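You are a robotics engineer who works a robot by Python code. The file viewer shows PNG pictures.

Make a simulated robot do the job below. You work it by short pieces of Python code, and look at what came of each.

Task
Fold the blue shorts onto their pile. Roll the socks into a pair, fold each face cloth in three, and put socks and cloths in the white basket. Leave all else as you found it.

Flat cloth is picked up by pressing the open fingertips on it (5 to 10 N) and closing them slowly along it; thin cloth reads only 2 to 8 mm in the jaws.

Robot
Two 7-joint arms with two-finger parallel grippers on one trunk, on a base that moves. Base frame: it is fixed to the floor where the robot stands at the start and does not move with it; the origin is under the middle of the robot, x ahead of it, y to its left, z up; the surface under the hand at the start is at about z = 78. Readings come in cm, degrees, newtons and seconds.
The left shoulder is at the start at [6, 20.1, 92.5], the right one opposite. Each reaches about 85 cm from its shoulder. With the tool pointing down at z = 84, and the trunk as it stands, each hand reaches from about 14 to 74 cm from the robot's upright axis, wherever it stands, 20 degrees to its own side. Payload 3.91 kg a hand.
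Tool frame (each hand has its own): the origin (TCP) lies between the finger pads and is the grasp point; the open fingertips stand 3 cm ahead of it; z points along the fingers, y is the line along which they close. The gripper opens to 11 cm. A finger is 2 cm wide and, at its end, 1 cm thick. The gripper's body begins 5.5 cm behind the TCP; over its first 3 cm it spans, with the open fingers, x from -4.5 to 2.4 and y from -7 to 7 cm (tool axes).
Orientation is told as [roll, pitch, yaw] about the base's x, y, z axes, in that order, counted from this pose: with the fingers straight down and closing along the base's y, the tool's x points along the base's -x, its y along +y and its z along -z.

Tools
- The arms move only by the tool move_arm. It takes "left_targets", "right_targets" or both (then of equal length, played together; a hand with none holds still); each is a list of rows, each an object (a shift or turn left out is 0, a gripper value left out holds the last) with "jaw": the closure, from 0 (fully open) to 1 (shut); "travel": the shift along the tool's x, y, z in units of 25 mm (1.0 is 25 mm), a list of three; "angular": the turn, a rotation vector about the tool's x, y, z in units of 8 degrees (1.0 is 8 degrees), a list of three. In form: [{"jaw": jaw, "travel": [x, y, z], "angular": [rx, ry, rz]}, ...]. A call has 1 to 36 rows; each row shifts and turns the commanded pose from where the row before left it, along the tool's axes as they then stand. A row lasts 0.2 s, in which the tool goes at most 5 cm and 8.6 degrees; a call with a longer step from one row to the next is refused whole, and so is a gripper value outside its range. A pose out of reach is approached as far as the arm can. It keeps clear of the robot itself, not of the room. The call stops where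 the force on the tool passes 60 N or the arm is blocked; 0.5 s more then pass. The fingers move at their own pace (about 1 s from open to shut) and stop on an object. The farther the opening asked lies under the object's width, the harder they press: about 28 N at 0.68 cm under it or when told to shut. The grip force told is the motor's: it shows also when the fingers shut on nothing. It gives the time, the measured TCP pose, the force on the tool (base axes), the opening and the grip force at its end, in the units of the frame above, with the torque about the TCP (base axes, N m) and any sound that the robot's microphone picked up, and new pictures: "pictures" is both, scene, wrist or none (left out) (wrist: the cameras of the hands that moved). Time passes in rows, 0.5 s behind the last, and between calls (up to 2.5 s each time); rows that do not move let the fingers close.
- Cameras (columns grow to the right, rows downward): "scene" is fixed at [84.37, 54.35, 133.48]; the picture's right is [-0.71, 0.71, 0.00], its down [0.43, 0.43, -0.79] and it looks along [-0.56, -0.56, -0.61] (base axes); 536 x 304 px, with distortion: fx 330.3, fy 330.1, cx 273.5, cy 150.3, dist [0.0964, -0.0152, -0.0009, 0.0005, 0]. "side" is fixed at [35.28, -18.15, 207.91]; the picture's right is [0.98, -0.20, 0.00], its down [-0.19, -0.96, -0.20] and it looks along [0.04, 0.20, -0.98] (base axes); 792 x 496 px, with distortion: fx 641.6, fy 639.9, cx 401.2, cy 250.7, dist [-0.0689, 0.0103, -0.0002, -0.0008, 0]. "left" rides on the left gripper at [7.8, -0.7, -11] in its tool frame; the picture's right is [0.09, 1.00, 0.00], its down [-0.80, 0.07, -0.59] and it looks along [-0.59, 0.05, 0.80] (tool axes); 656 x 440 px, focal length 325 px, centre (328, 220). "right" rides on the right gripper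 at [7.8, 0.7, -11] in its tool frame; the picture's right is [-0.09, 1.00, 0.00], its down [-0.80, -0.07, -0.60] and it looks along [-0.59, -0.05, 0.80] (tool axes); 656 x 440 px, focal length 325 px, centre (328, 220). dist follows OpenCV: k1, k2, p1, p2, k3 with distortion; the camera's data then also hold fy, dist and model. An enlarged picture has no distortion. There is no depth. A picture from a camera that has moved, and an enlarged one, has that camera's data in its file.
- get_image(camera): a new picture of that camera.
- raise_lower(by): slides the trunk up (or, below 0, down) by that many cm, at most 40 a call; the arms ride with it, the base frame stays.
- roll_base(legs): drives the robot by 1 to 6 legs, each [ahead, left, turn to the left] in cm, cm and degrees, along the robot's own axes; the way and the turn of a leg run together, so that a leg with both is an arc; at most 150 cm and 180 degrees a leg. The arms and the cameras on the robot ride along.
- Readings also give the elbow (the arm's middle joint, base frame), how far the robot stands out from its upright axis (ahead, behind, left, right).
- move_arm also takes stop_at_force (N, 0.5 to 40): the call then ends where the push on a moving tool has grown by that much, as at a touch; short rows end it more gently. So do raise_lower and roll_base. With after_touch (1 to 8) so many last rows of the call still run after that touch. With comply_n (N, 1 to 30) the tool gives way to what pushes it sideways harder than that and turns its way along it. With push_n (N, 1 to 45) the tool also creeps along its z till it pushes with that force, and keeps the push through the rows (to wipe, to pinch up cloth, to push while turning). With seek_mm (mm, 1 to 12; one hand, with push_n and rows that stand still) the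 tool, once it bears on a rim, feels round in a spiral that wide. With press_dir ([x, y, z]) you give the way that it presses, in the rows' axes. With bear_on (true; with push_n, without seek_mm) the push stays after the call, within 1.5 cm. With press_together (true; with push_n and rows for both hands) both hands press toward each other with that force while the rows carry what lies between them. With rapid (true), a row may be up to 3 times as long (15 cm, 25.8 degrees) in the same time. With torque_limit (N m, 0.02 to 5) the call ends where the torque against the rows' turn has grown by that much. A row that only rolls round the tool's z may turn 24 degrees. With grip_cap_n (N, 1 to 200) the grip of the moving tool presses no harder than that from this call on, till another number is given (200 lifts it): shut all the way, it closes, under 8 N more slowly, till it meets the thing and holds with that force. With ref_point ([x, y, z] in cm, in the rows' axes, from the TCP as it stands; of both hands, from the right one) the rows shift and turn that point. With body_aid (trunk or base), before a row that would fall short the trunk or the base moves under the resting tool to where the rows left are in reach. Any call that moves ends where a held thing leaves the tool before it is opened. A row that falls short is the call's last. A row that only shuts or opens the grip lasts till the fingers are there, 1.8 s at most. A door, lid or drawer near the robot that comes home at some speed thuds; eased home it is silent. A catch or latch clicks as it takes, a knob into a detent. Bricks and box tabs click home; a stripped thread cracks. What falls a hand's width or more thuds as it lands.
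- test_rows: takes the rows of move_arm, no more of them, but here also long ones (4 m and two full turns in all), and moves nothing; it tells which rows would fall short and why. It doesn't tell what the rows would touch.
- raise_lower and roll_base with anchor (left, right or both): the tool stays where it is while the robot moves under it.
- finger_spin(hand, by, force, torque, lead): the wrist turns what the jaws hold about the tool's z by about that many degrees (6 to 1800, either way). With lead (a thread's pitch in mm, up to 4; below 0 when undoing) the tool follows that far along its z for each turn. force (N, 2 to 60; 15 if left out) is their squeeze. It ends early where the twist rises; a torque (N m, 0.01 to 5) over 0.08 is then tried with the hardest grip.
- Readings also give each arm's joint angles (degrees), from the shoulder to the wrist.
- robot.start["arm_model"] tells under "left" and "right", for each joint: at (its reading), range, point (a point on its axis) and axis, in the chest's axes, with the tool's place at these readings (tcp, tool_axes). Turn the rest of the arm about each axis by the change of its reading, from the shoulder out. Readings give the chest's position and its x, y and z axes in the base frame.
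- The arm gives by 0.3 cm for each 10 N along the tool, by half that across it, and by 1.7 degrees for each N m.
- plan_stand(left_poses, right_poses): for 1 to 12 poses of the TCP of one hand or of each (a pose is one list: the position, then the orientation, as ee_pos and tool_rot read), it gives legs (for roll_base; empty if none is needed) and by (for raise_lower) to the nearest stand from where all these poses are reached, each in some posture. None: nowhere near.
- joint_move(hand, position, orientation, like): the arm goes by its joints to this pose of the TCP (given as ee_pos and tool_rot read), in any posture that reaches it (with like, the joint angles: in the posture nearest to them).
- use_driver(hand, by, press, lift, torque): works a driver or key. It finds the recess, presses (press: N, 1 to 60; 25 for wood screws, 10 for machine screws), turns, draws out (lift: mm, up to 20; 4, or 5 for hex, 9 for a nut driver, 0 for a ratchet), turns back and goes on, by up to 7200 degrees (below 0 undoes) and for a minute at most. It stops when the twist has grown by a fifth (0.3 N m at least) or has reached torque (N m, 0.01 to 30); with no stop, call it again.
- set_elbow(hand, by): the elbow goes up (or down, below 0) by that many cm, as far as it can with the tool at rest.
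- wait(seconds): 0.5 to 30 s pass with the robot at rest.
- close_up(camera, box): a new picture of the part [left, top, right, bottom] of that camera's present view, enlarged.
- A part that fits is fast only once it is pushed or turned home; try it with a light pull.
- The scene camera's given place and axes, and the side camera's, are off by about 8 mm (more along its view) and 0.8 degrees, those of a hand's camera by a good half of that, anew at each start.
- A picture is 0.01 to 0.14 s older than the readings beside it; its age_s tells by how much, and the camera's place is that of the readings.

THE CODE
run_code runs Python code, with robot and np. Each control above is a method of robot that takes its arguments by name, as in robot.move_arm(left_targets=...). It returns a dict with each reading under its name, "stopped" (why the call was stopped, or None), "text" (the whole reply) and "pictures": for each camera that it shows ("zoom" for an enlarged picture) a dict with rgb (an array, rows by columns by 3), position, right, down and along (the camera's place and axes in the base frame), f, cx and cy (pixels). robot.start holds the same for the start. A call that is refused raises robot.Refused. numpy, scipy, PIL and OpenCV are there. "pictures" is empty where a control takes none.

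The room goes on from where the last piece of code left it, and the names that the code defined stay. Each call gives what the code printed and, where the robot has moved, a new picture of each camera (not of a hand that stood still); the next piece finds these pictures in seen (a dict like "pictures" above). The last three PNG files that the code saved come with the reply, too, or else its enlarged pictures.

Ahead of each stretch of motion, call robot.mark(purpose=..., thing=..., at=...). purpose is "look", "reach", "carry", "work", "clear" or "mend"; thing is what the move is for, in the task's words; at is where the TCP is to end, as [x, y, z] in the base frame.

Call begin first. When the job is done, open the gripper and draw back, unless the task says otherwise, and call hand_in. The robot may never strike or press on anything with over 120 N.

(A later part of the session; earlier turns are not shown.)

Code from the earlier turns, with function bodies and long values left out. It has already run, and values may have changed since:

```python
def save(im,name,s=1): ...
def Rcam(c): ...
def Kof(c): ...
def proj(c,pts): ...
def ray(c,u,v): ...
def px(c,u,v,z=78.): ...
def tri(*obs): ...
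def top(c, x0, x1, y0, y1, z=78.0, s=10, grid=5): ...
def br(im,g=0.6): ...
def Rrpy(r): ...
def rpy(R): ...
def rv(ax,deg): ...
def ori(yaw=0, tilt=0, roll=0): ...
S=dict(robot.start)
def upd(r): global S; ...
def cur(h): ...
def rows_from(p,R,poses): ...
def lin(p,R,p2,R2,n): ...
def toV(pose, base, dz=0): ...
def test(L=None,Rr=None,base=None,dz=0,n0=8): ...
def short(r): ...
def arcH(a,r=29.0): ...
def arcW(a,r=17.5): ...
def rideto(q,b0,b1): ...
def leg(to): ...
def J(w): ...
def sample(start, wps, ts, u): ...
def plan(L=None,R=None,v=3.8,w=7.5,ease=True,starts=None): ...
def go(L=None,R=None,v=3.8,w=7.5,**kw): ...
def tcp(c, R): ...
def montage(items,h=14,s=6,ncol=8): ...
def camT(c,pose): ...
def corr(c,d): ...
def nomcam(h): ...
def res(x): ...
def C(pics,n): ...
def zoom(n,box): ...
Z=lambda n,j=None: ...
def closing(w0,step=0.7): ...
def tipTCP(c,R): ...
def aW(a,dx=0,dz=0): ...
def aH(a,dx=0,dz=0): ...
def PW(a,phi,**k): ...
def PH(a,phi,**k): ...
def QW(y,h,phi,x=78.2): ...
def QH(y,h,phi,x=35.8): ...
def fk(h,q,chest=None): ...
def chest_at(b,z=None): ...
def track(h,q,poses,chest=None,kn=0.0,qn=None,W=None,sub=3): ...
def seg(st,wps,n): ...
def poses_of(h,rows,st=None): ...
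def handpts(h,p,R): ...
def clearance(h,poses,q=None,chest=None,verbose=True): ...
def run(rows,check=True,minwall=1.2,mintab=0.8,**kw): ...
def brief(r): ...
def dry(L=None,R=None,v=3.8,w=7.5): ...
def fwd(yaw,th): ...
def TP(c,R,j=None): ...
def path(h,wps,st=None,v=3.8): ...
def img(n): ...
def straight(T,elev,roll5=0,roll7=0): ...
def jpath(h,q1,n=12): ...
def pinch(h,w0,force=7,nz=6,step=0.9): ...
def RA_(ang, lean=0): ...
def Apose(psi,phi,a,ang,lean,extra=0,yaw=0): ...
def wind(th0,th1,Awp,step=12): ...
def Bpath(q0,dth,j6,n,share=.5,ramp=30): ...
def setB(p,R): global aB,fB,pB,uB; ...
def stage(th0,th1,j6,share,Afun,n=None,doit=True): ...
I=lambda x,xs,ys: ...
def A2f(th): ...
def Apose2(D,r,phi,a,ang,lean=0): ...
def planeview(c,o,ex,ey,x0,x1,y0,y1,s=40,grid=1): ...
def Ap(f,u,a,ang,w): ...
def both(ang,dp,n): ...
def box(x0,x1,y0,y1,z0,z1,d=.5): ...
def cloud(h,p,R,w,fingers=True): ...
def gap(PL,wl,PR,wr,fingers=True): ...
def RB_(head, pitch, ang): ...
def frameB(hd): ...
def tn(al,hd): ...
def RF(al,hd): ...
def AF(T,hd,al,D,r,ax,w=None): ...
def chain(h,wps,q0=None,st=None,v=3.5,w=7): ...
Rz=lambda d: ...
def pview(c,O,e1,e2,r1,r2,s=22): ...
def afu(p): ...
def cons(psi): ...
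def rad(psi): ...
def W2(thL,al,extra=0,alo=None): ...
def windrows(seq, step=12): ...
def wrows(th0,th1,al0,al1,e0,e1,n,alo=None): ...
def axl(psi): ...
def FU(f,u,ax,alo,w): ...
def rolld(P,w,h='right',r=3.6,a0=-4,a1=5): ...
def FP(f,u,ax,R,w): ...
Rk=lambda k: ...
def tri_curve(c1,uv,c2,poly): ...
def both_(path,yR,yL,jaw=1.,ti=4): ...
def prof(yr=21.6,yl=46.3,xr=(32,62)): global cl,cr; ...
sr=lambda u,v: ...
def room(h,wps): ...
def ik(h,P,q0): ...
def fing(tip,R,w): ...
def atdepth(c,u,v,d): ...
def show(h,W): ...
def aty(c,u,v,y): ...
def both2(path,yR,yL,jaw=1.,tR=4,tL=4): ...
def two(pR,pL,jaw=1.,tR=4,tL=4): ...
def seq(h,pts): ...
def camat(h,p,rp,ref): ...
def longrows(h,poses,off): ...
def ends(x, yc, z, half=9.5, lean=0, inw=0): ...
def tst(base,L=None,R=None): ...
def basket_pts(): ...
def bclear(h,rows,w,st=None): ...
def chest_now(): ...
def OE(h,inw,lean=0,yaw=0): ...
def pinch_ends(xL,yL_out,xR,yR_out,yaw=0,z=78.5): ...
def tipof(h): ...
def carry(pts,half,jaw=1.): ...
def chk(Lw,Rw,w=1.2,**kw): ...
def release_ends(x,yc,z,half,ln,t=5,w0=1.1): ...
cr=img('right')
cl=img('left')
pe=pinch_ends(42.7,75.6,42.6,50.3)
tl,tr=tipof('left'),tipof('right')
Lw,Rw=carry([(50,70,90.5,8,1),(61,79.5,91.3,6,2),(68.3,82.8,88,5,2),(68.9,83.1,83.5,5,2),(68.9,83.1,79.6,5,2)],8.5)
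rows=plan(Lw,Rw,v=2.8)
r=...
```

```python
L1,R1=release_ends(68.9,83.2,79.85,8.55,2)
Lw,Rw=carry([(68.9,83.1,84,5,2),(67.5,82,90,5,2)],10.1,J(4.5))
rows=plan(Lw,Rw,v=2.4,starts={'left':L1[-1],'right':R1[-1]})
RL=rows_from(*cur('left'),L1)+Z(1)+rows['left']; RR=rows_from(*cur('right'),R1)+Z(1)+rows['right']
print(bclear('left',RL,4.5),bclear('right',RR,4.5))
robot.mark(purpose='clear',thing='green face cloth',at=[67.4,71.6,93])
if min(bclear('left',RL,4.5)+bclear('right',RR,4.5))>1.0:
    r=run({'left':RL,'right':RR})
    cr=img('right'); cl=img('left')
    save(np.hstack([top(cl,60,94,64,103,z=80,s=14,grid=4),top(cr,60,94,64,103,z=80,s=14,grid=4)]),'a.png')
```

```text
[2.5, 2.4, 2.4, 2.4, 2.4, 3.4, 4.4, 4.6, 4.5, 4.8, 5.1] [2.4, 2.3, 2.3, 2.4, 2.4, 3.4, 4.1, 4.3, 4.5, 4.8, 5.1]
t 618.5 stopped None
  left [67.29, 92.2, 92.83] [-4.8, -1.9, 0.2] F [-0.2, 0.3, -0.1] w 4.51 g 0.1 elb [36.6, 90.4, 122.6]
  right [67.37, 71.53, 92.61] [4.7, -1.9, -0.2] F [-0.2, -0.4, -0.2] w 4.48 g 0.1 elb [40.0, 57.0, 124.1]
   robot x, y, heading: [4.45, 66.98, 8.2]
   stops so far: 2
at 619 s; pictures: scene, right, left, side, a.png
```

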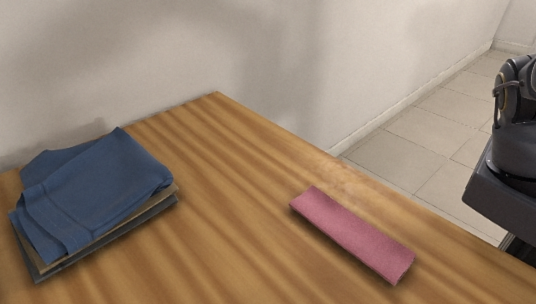

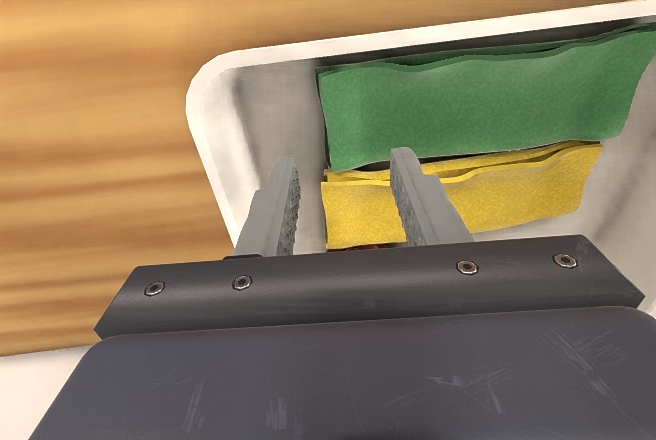

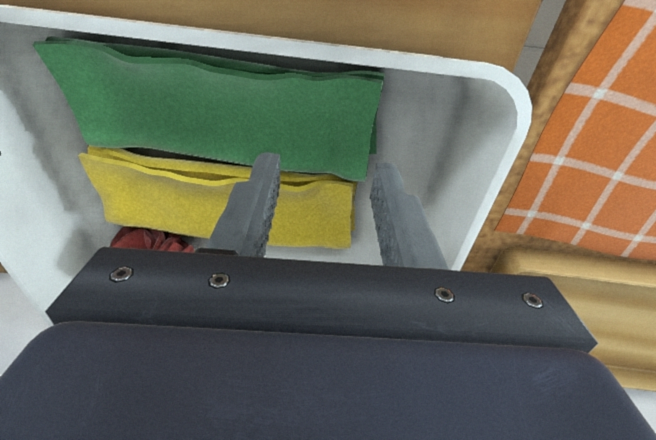

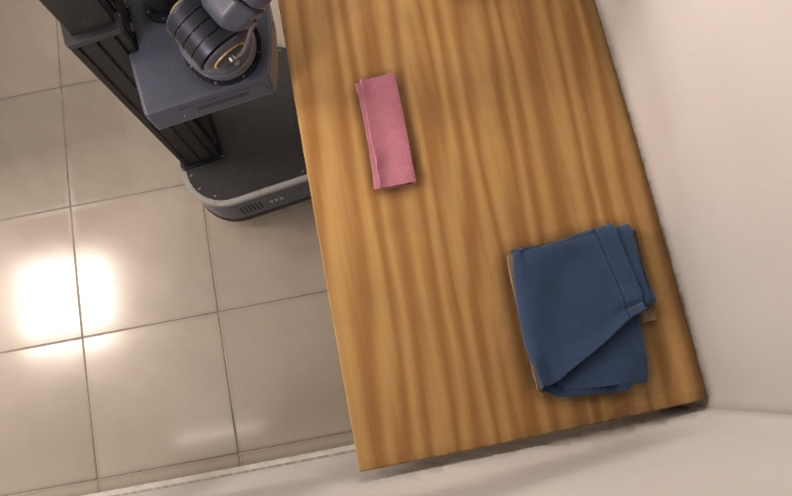

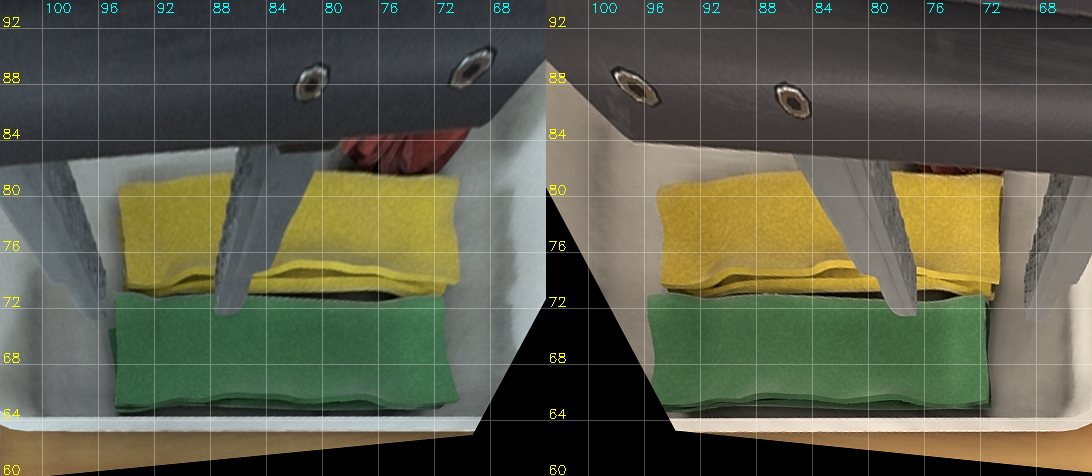

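```python
Lw,Rw=carry([(59,68,91.5,6,2),(47,44,89,9,0),(42.4,34,83,10,0)],10.5,J(4.5))
chk(Lw,Rw,4.5)
robot.mark(purpose='reach',thing='pink face cloth',at=[42.4,23,81.4])
r=go(Lw,Rw)
cr=img('right'); cl=img('left')
save(np.hstack([top(cl,34,50,38,52,z=79,s=36,grid=1),top(cr,34,50,15,29,z=79,s=36,grid=1)]),'a.png')
```

```text
L 4.4 R 4.3 gap 7.8
16 rows every row is in reach
  left wall 74.5 table 12.2 err 0.0 jointroom 45 q [-65.  73. -17.  73.  17.  46.  38.] elb [ 24.6  66.  125. ]
  right wall 48.8 table 12.2 err 0.0 jointroom 45 q [ 35.  26. -20. 103.   5.  44. -48.] elb [ 28.1  31.4 131.1]
t 622.8 stopped None
  left [42.58, 45.01, 85.77] [-9.7, -0.3, 0.1] F [-0.4, 0.3, 0.3] w 4.51 g 0.1 elb [24.2, 65.7, 124.9]
  right [42.47, 22.81, 86.17] [9.8, 0.1, 0.3] F [0.2, -0.1, -0.1] w 4.48 g 0.0 elb [27.6, 31.6, 131.3]
   robot x, y, heading: [4.45, 66.98, 8.2]
   stops so far: 2
at 623 s; pictures: scene, right, left, side, a.png
```

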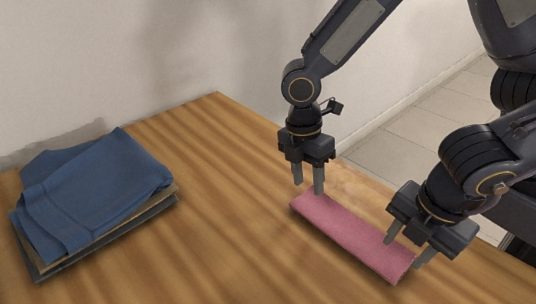

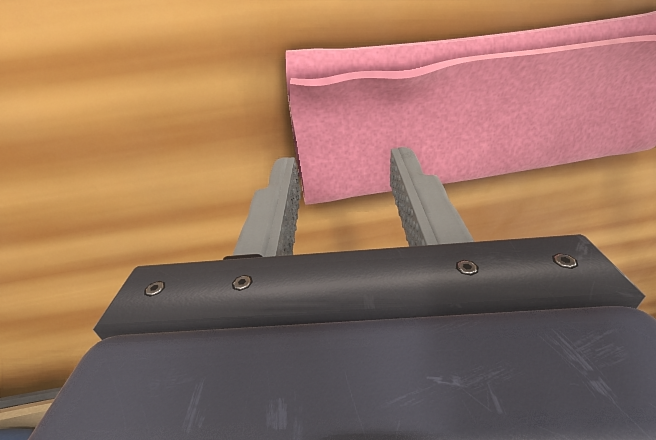

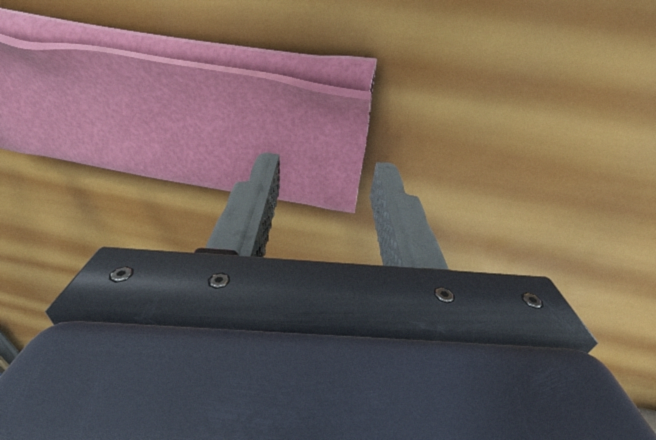

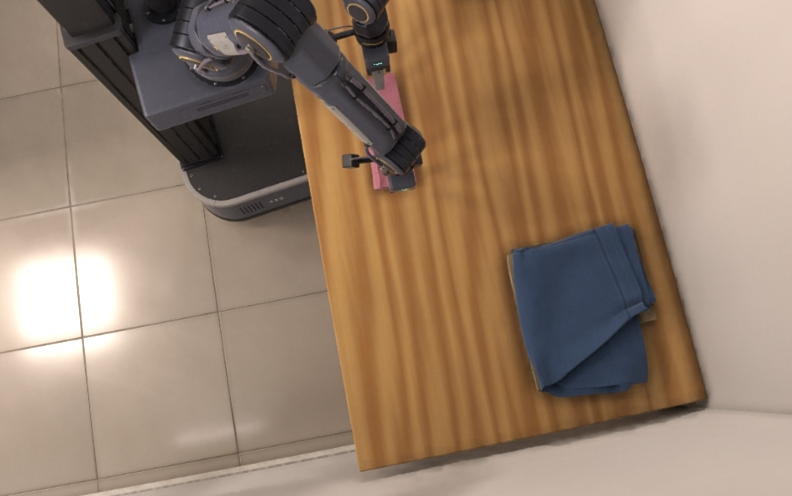

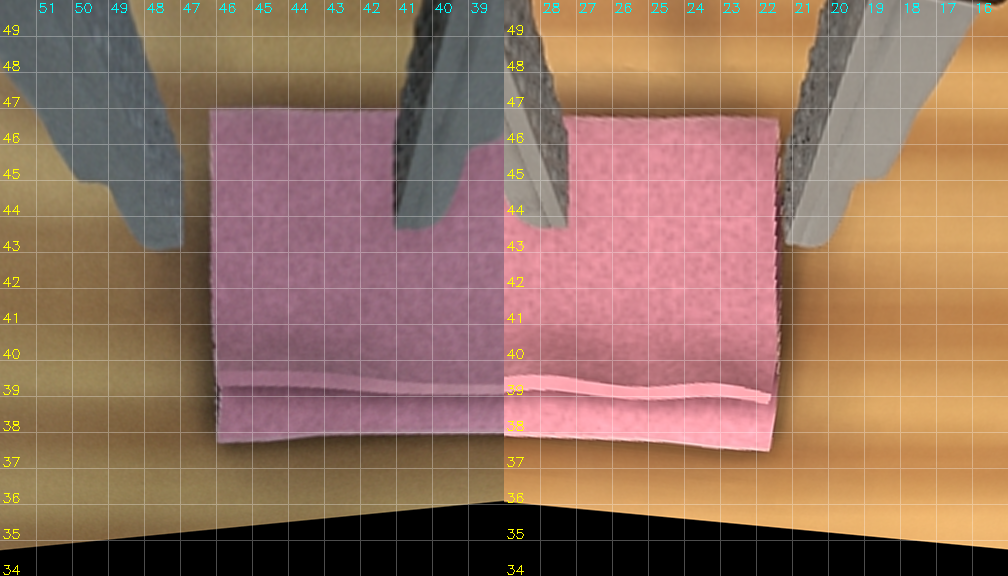

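```python
pe=pinch_ends(42.5,46.5,42.3,21.1)
r=go([pe['left'][0]],[pe['right'][0]],v=2)
if not r['stopped']:
    r=run({h:pe[h][1] for h in pe},push_n=7)
tl,tr=tipof('left'),tipof('right'); print(tl,tr)
if min(S['left_width'],S['right_width'])>0.8:
    robot.mark(purpose='carry',thing='pink face cloth',at=[69,74.3,84.5])
    Lw=[TP([tl[0],tl[1]-0.15,81],OE('left',16),1.),TP([tl[0]+0.7,tl[1]+0.7,86],OE('left',11),1.)]
    Rw=[TP([tr[0],tr[1]+0.15,81],OE('right',16),1.),TP([tr[0]+0.9,tr[1]+1.3,86],OE('right',11),1.)]
    r=go(Lw,Rw,v=1.8)
```

```text
t 624.0 stopped None
  left [42.47, 44.77, 81.82] [-10.0, 0.2, 0.2] F [-0.1, 0.7, 1.2] w 4.51 g 0.1 elb [25.4, 64.8, 122.6]
  right [42.34, 22.77, 81.81] [10.2, 0.0, -0.2] F [-0.7, -0.6, 3.1] w 4.48 g 0.1 elb [29.8, 29.9, 128.8]
   robot x, y, heading: [4.45, 66.98, 8.2]
   stops so far: 2
t 626.5 stopped None
  left [42.54, 43.81, 81.61] [-18.0, -0.2, 0.4] F [0.6, -0.8, 7.8] w 0.88 g 27.4 elb [27.3, 66.7, 123.0]
  right [42.36, 23.81, 81.59] [18.0, -0.1, -0.2] F [-0.3, 4.7, 9.5] w 1.29 g 28.4 elb [29.5, 28.3, 127.6]
   robot x, y, heading: [4.45, 66.98, 8.2]
   stops so far: 2
[42.55643116 42.88304114 78.75684783] [42.3682157  24.73702795 78.7368348 ]
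t 628.2 stopped None
  left [43.2, 44.21, 88.57] [-10.9, 0.1, -0.5] F [-0.7, -1.6, 0.0] w 0.8 g 25.8 elb [24.3, 66.6, 125.7]
  right [43.22, 25.37, 88.61] [11.0, 0.2, -0.1] F [-0.4, 1.6, -0.2] w 1.05 g 23.2 elb [26.2, 32.7, 132.7]
   robot x, y, heading: [4.45, 66.98, 8.2]
   stops so far: 2
at 628 s; pictures: scene, right, left, side
```

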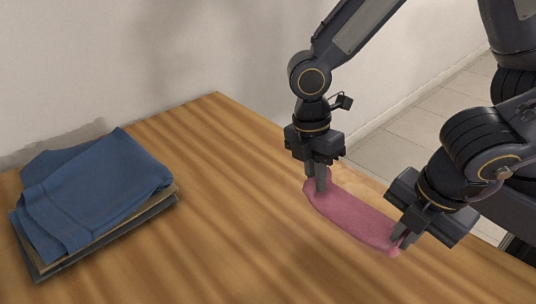

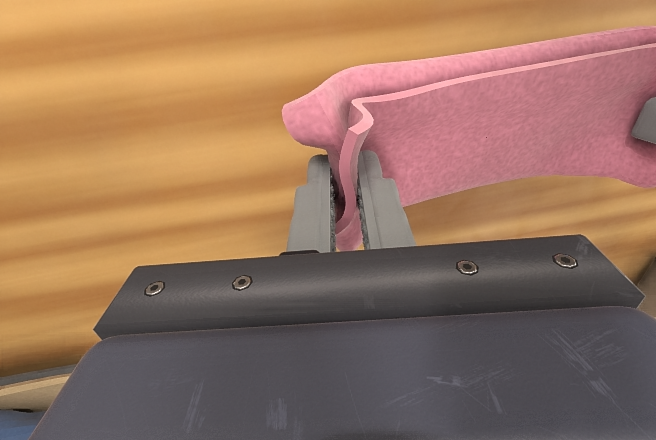

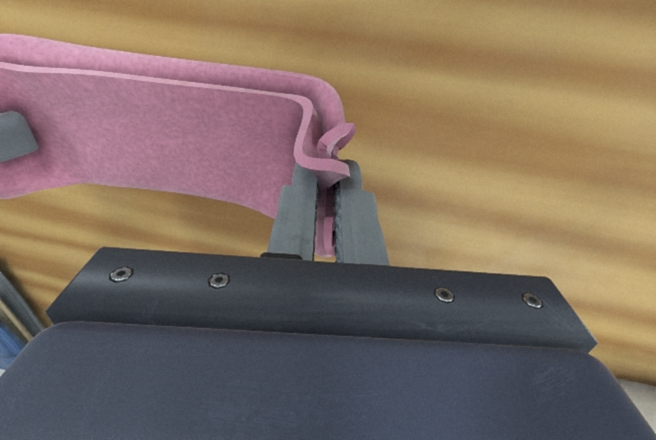

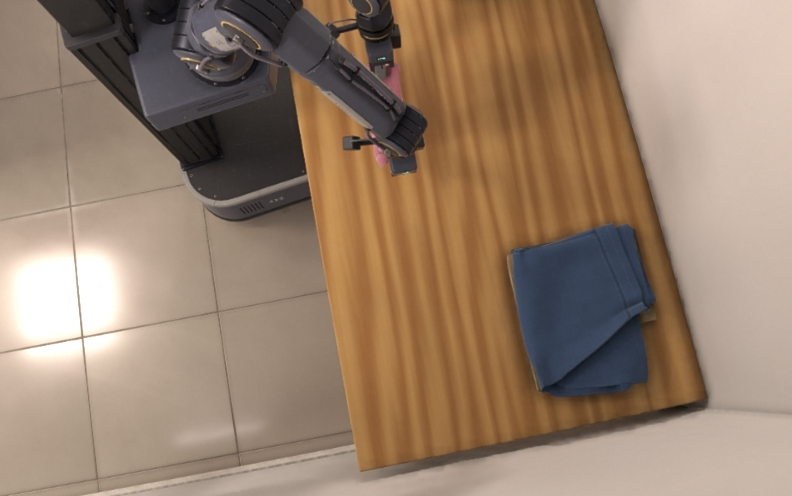

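```python
Lw,Rw=carry([(48,46,90.5,9,0),(60,70,92,6,2),(68.3,81.8,90,5,2),(69.2,83.1,85.5,5,2),(69.2,83.1,81.3,5,2)],8.6)
chk(Lw,Rw,v=3.2)
rows=plan(Lw,Rw,v=3.2)
if min(bclear('left',rows['left'],1.2)+bclear('right',rows['right'],1.2))>1.2: r=go(Lw,Rw,v=3.2)
```

```text
L 3.8 R 3.7 gap 4.7
21 rows every row is in reach
  left wall 75.0 table 11.1 err 0.0 jointroom 38 q [-10.  74. -24.  40.   9.  67.  -9.] elb [ 39.6  90.3 116.2]
  right wall 52.3 table 11.1 err 0.0 jointroom 41 q [-18.  76. -10.  43.  -7.  63.  27.] elb [ 43.1  58.9 116.9]
t 633.0 stopped None
  left [69.06, 92.19, 84.42] [-4.7, -1.9, 0.3] F [0.2, -0.5, 1.3] w 0.8 g 25.7 elb [39.3, 90.7, 116.8]
  right [68.98, 74.37, 84.12] [4.9, -2.2, 0.0] F [-0.4, 0.4, 2.4] w 1.05 g 22.7 elb [42.9, 59.0, 117.5]
   robot x, y, heading: [4.45, 66.98, 8.2]
   stops so far: 2
at 633 s; pictures: scene, right, left, side
```

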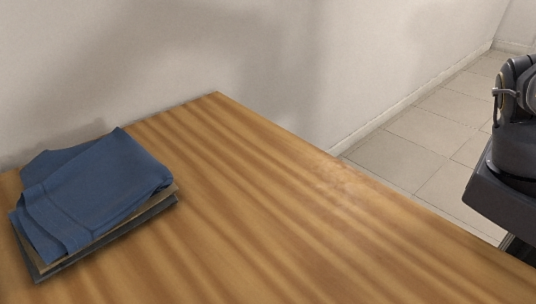

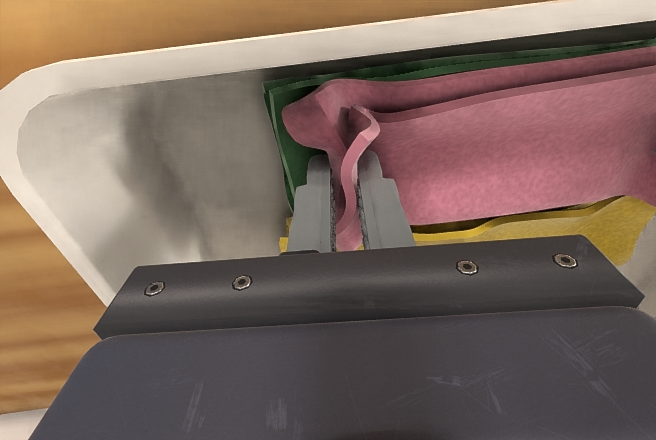

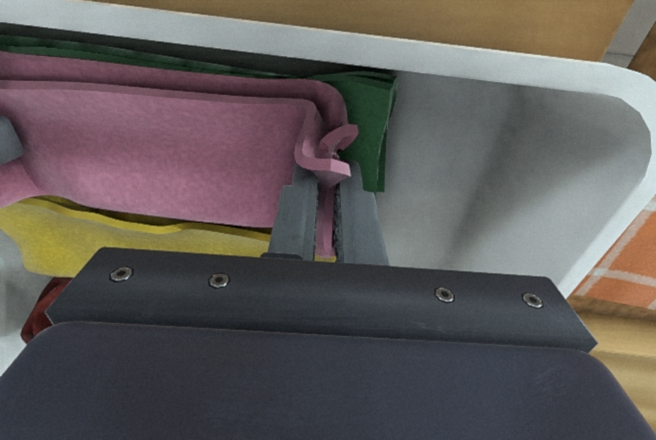

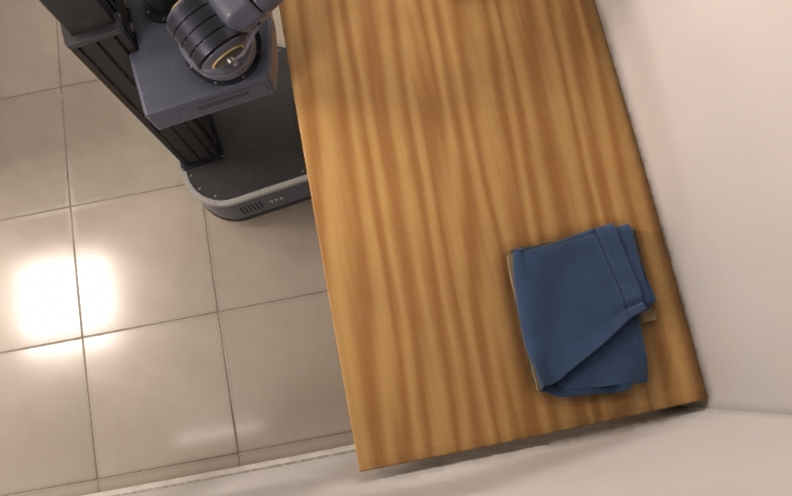

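```python
L1=[];R1=[]
for w,dz in((1.9,0.15),(2.8,0.35),(3.7,0.55),(4.6,0.75),(5.4,0.95)):
    a,b=carry([(69.1,83.2,81.3+dz,5,2)],8.6+(w-1.0)/2*0.9,J(w)); L1+=a; R1+=b
Lw,Rw=carry([(69.1,83.2,86,5,2),(69,83.2,95,4,0)],10.6,J(5.4))
rows=plan(Lw,Rw,v=2.6,starts={'left':L1[-1],'right':R1[-1]})
RL=rows_from(*cur('left'),L1)+Z(1)+rows['left']; RR=rows_from(*cur('right'),R1)+Z(1)+rows['right']
print(bclear('left',RL,5.4),bclear('right',RR,5.4))
robot.mark(purpose='clear',thing='pink face cloth',at=[69,72.4,98])
if min(bclear('left',RL,5.4)+bclear('right',RR,5.4))>1.0:
    r=run({'left':RL,'right':RR})
    cr=img('right'); cl=img('left')
    save(np.hstack([top(cl,60,96,62,104,z=81,s=14,grid=4),top(cr,60,96,62,104,z=81,s=14,grid=4)]),'a.png')
```

```text
[3.7, 3.7, 3.8, 3.5, 3.2, 3.2, 3.4, 3.9, 4.8, 6.5, 8.7, 9.7] [3.6, 3.7, 3.7, 3.4, 3.1, 3.1, 3.3, 3.8, 4.7, 6.4, 8.6, 9.7]
t 636.6 stopped None
  left [68.97, 93.89, 98.01] [-4.2, 0.1, 0.0] F [0.0, -0.1, -0.2] w 5.39 g 0.1 elb [37.7, 91.4, 120.4]
  right [68.94, 72.33, 97.82] [3.6, -0.1, 0.0] F [-0.2, -0.2, -0.2] w 5.42 g 0.1 elb [40.8, 57.3, 122.7]
   robot x, y, heading: [4.45, 66.98, 8.2]
   stops so far: 2
at 637 s; pictures: scene, right, left, side, a.png
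```

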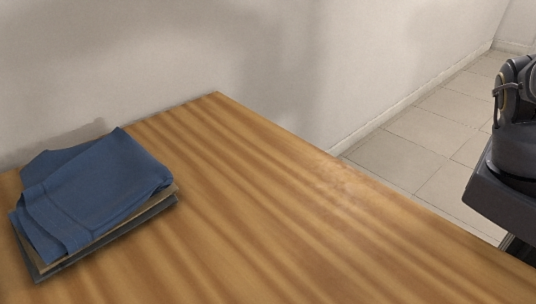

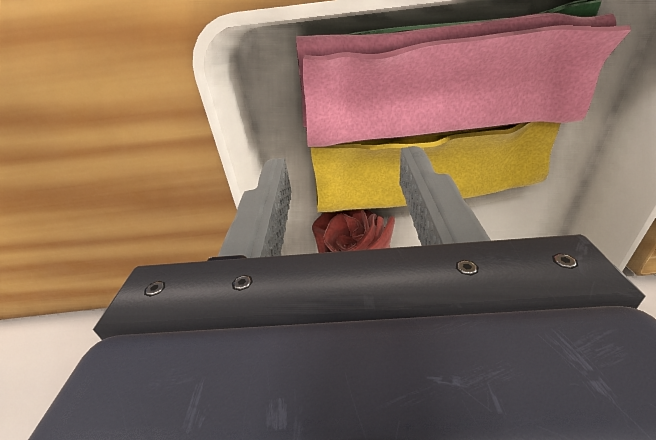

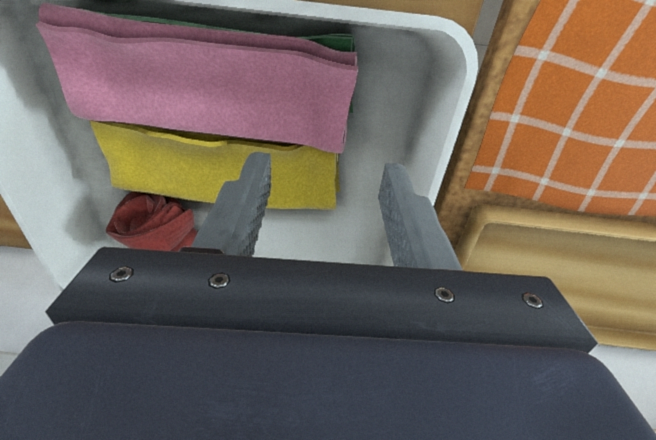

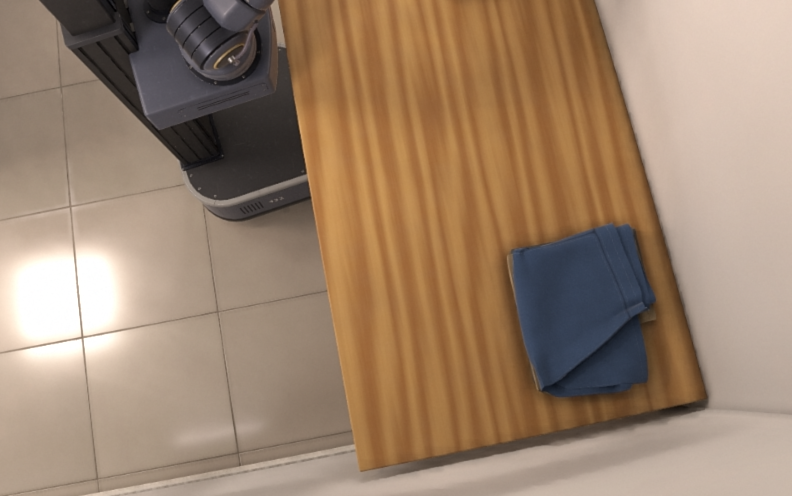

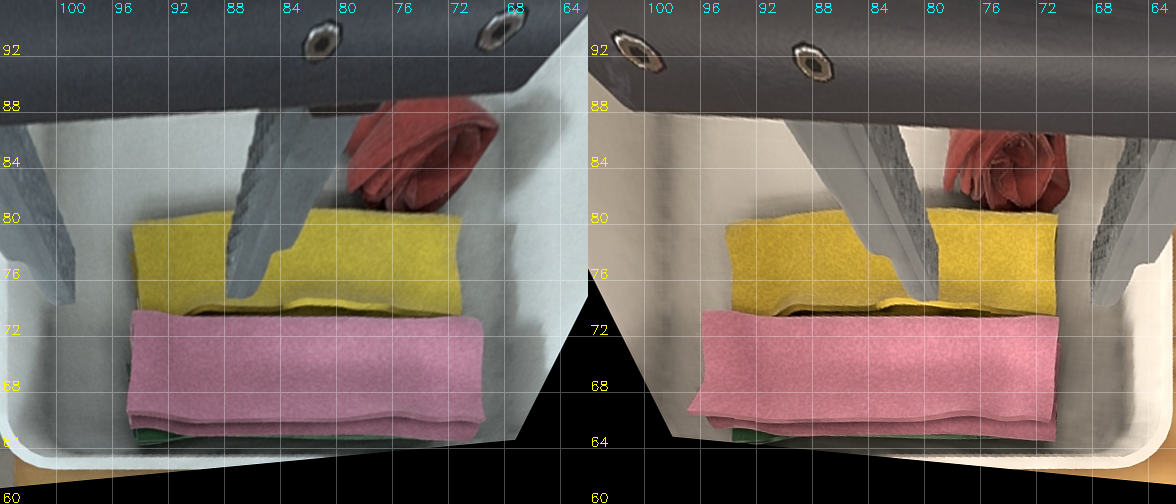

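```python
print('pink corners',tri((cl,357,66),(cr,630,28)),tri((cl,38,24),(cr,304,57)),tri((cl,343,152),(cr,585,121)),tri((cl,74,120),(cr,308,147)))
zl=zoom('left',[20,0,380,260]); save(br(zl,0.85),'a.png',1.5)
sd=zoom('side',[480,200,690,415]); sc=zoom('scene',[0,110,200,295])
save(br(sd,0.7),'b.png',1.2); save(br(sc,0.7),'c.png',1.7)
```

```text
pink corners (array([66.06, 94.81, 83.24]), [0.1, 0.1]) (array([65.68, 71.09, 82.77]), [0.0, 0.0]) (array([73.12, 94.6 , 82.62]), [0.09, 0.09]) (array([73.11, 70.44, 81.96]), [0.09, 0.09])
at 637 s; pictures: a.png, b.png, c.png
```

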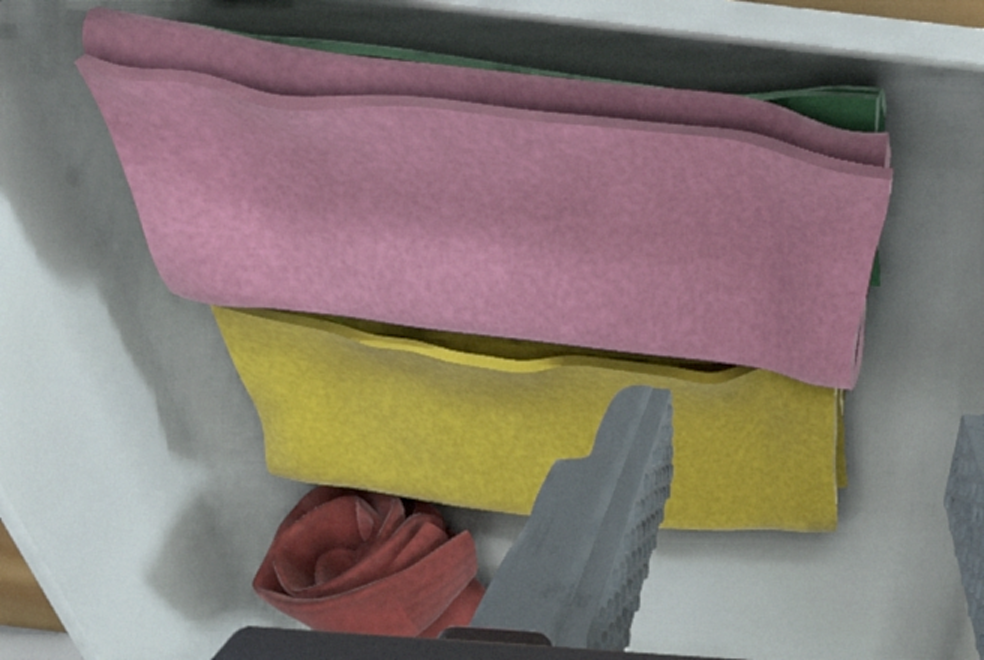

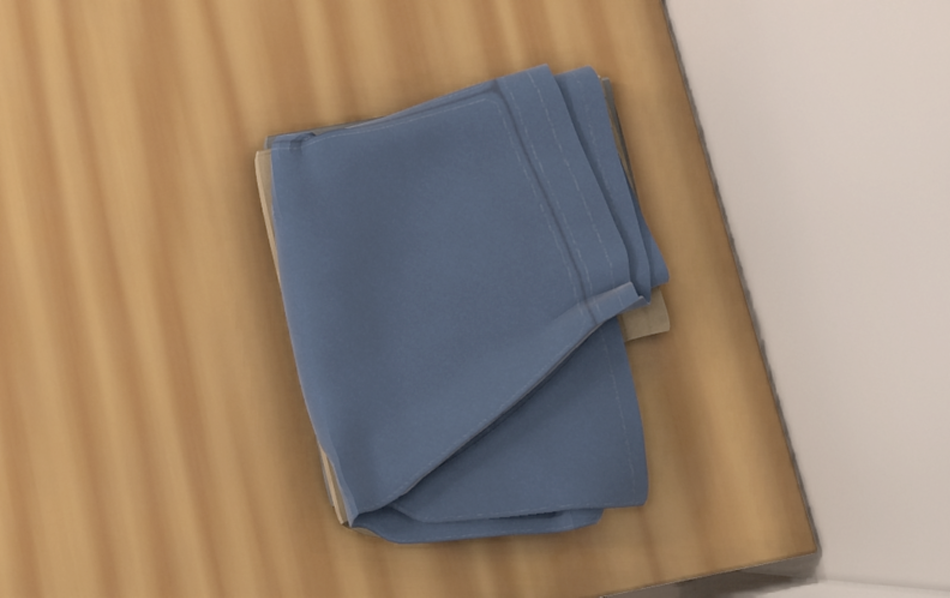

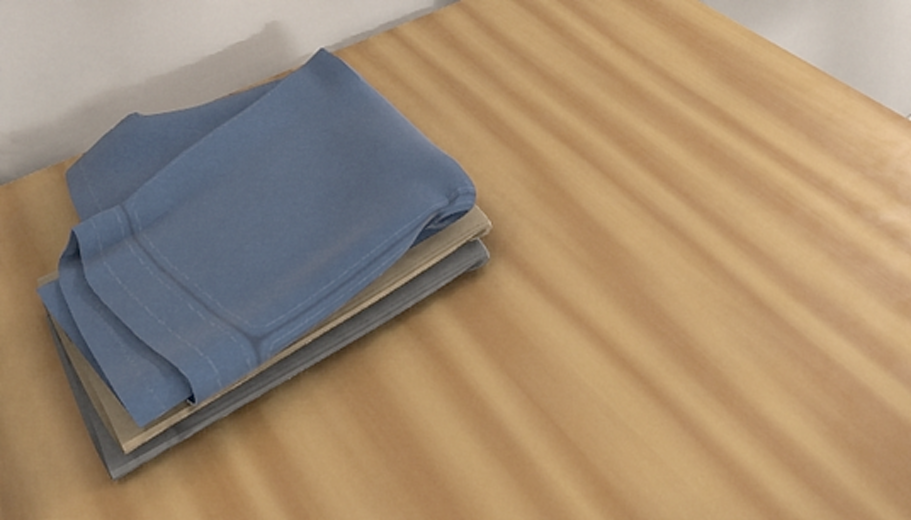

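```python
Lw=[TP([48,93,97],ori(0,5),0.)]; Rw=[TP([50,64,97],ori(0,5),0.)]
chk(Lw,Rw,11,v=3.5)
robot.mark(purpose='clear',thing='white basket',at=[49.7,64,100])
r=go(Lw,Rw,v=3.5)
```

```text
L 8.9 R 8.6 gap 8.0
8 rows every row is in reach
  left wall 99.0 table 25.2 err 0.0 jointroom 32 q [-33.  25. -32. 101.  -8.  53.  -1.] elb [ 19.4  92.7 136.8]
  right wall 77.3 table 25.0 err 0.0 jointroom 38 q [-35.  28. -16. 102. -17.  55.  38.] elb [ 26.5  48.2 136.7]
t 638.6 stopped None
  left [47.7, 93.06, 99.9] [-0.1, -4.8, 0.0] F [0.4, 0.0, -0.1] w 10.96 g 0.0 elb [19.2, 92.4, 136.9]
  right [49.77, 63.99, 99.98] [-0.1, -4.9, 0.2] F [-0.4, -0.1, -0.2] w 10.99 g 0.1 elb [26.3, 48.2, 136.6]
   robot x, y, heading: [4.45, 66.98, 8.2]
   stops so far: 2
at 639 s; pictures: scene, right, left, side
```

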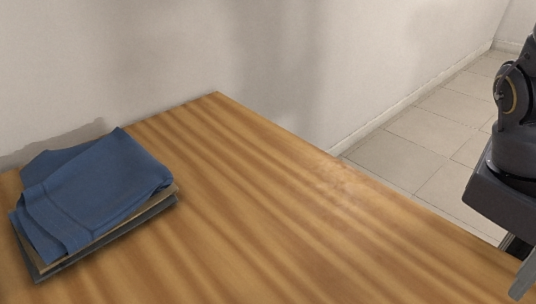

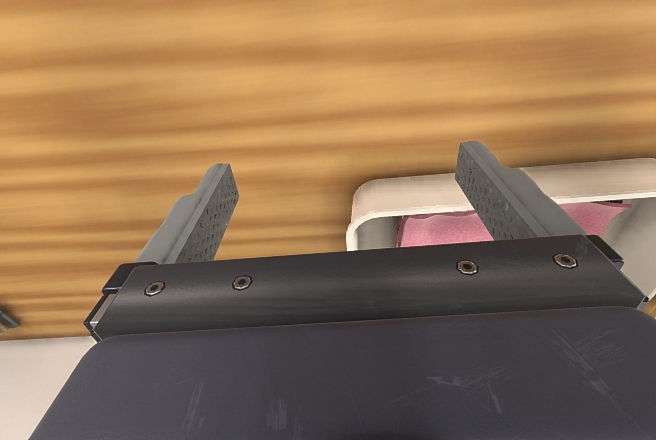

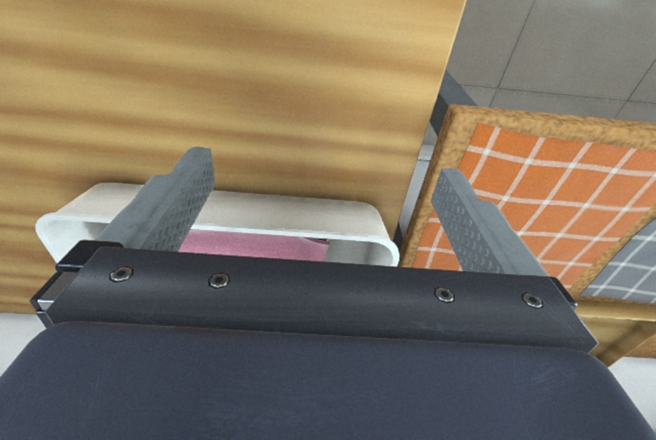

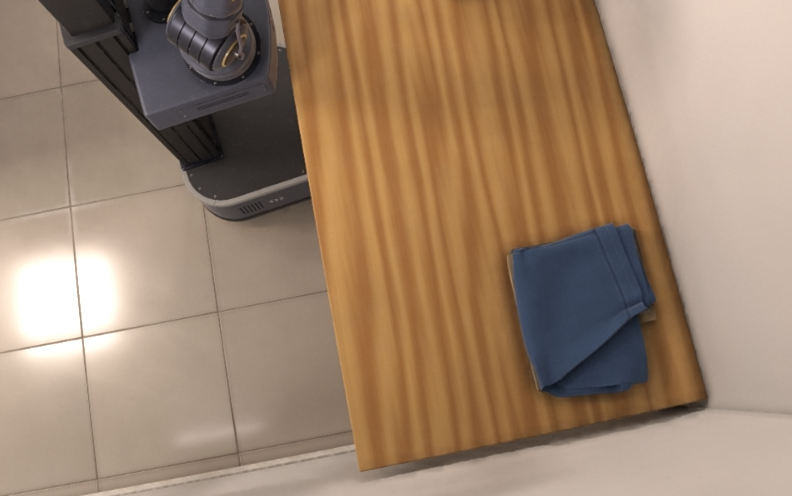

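Request:
hand_in()

```text
Handed in.
```

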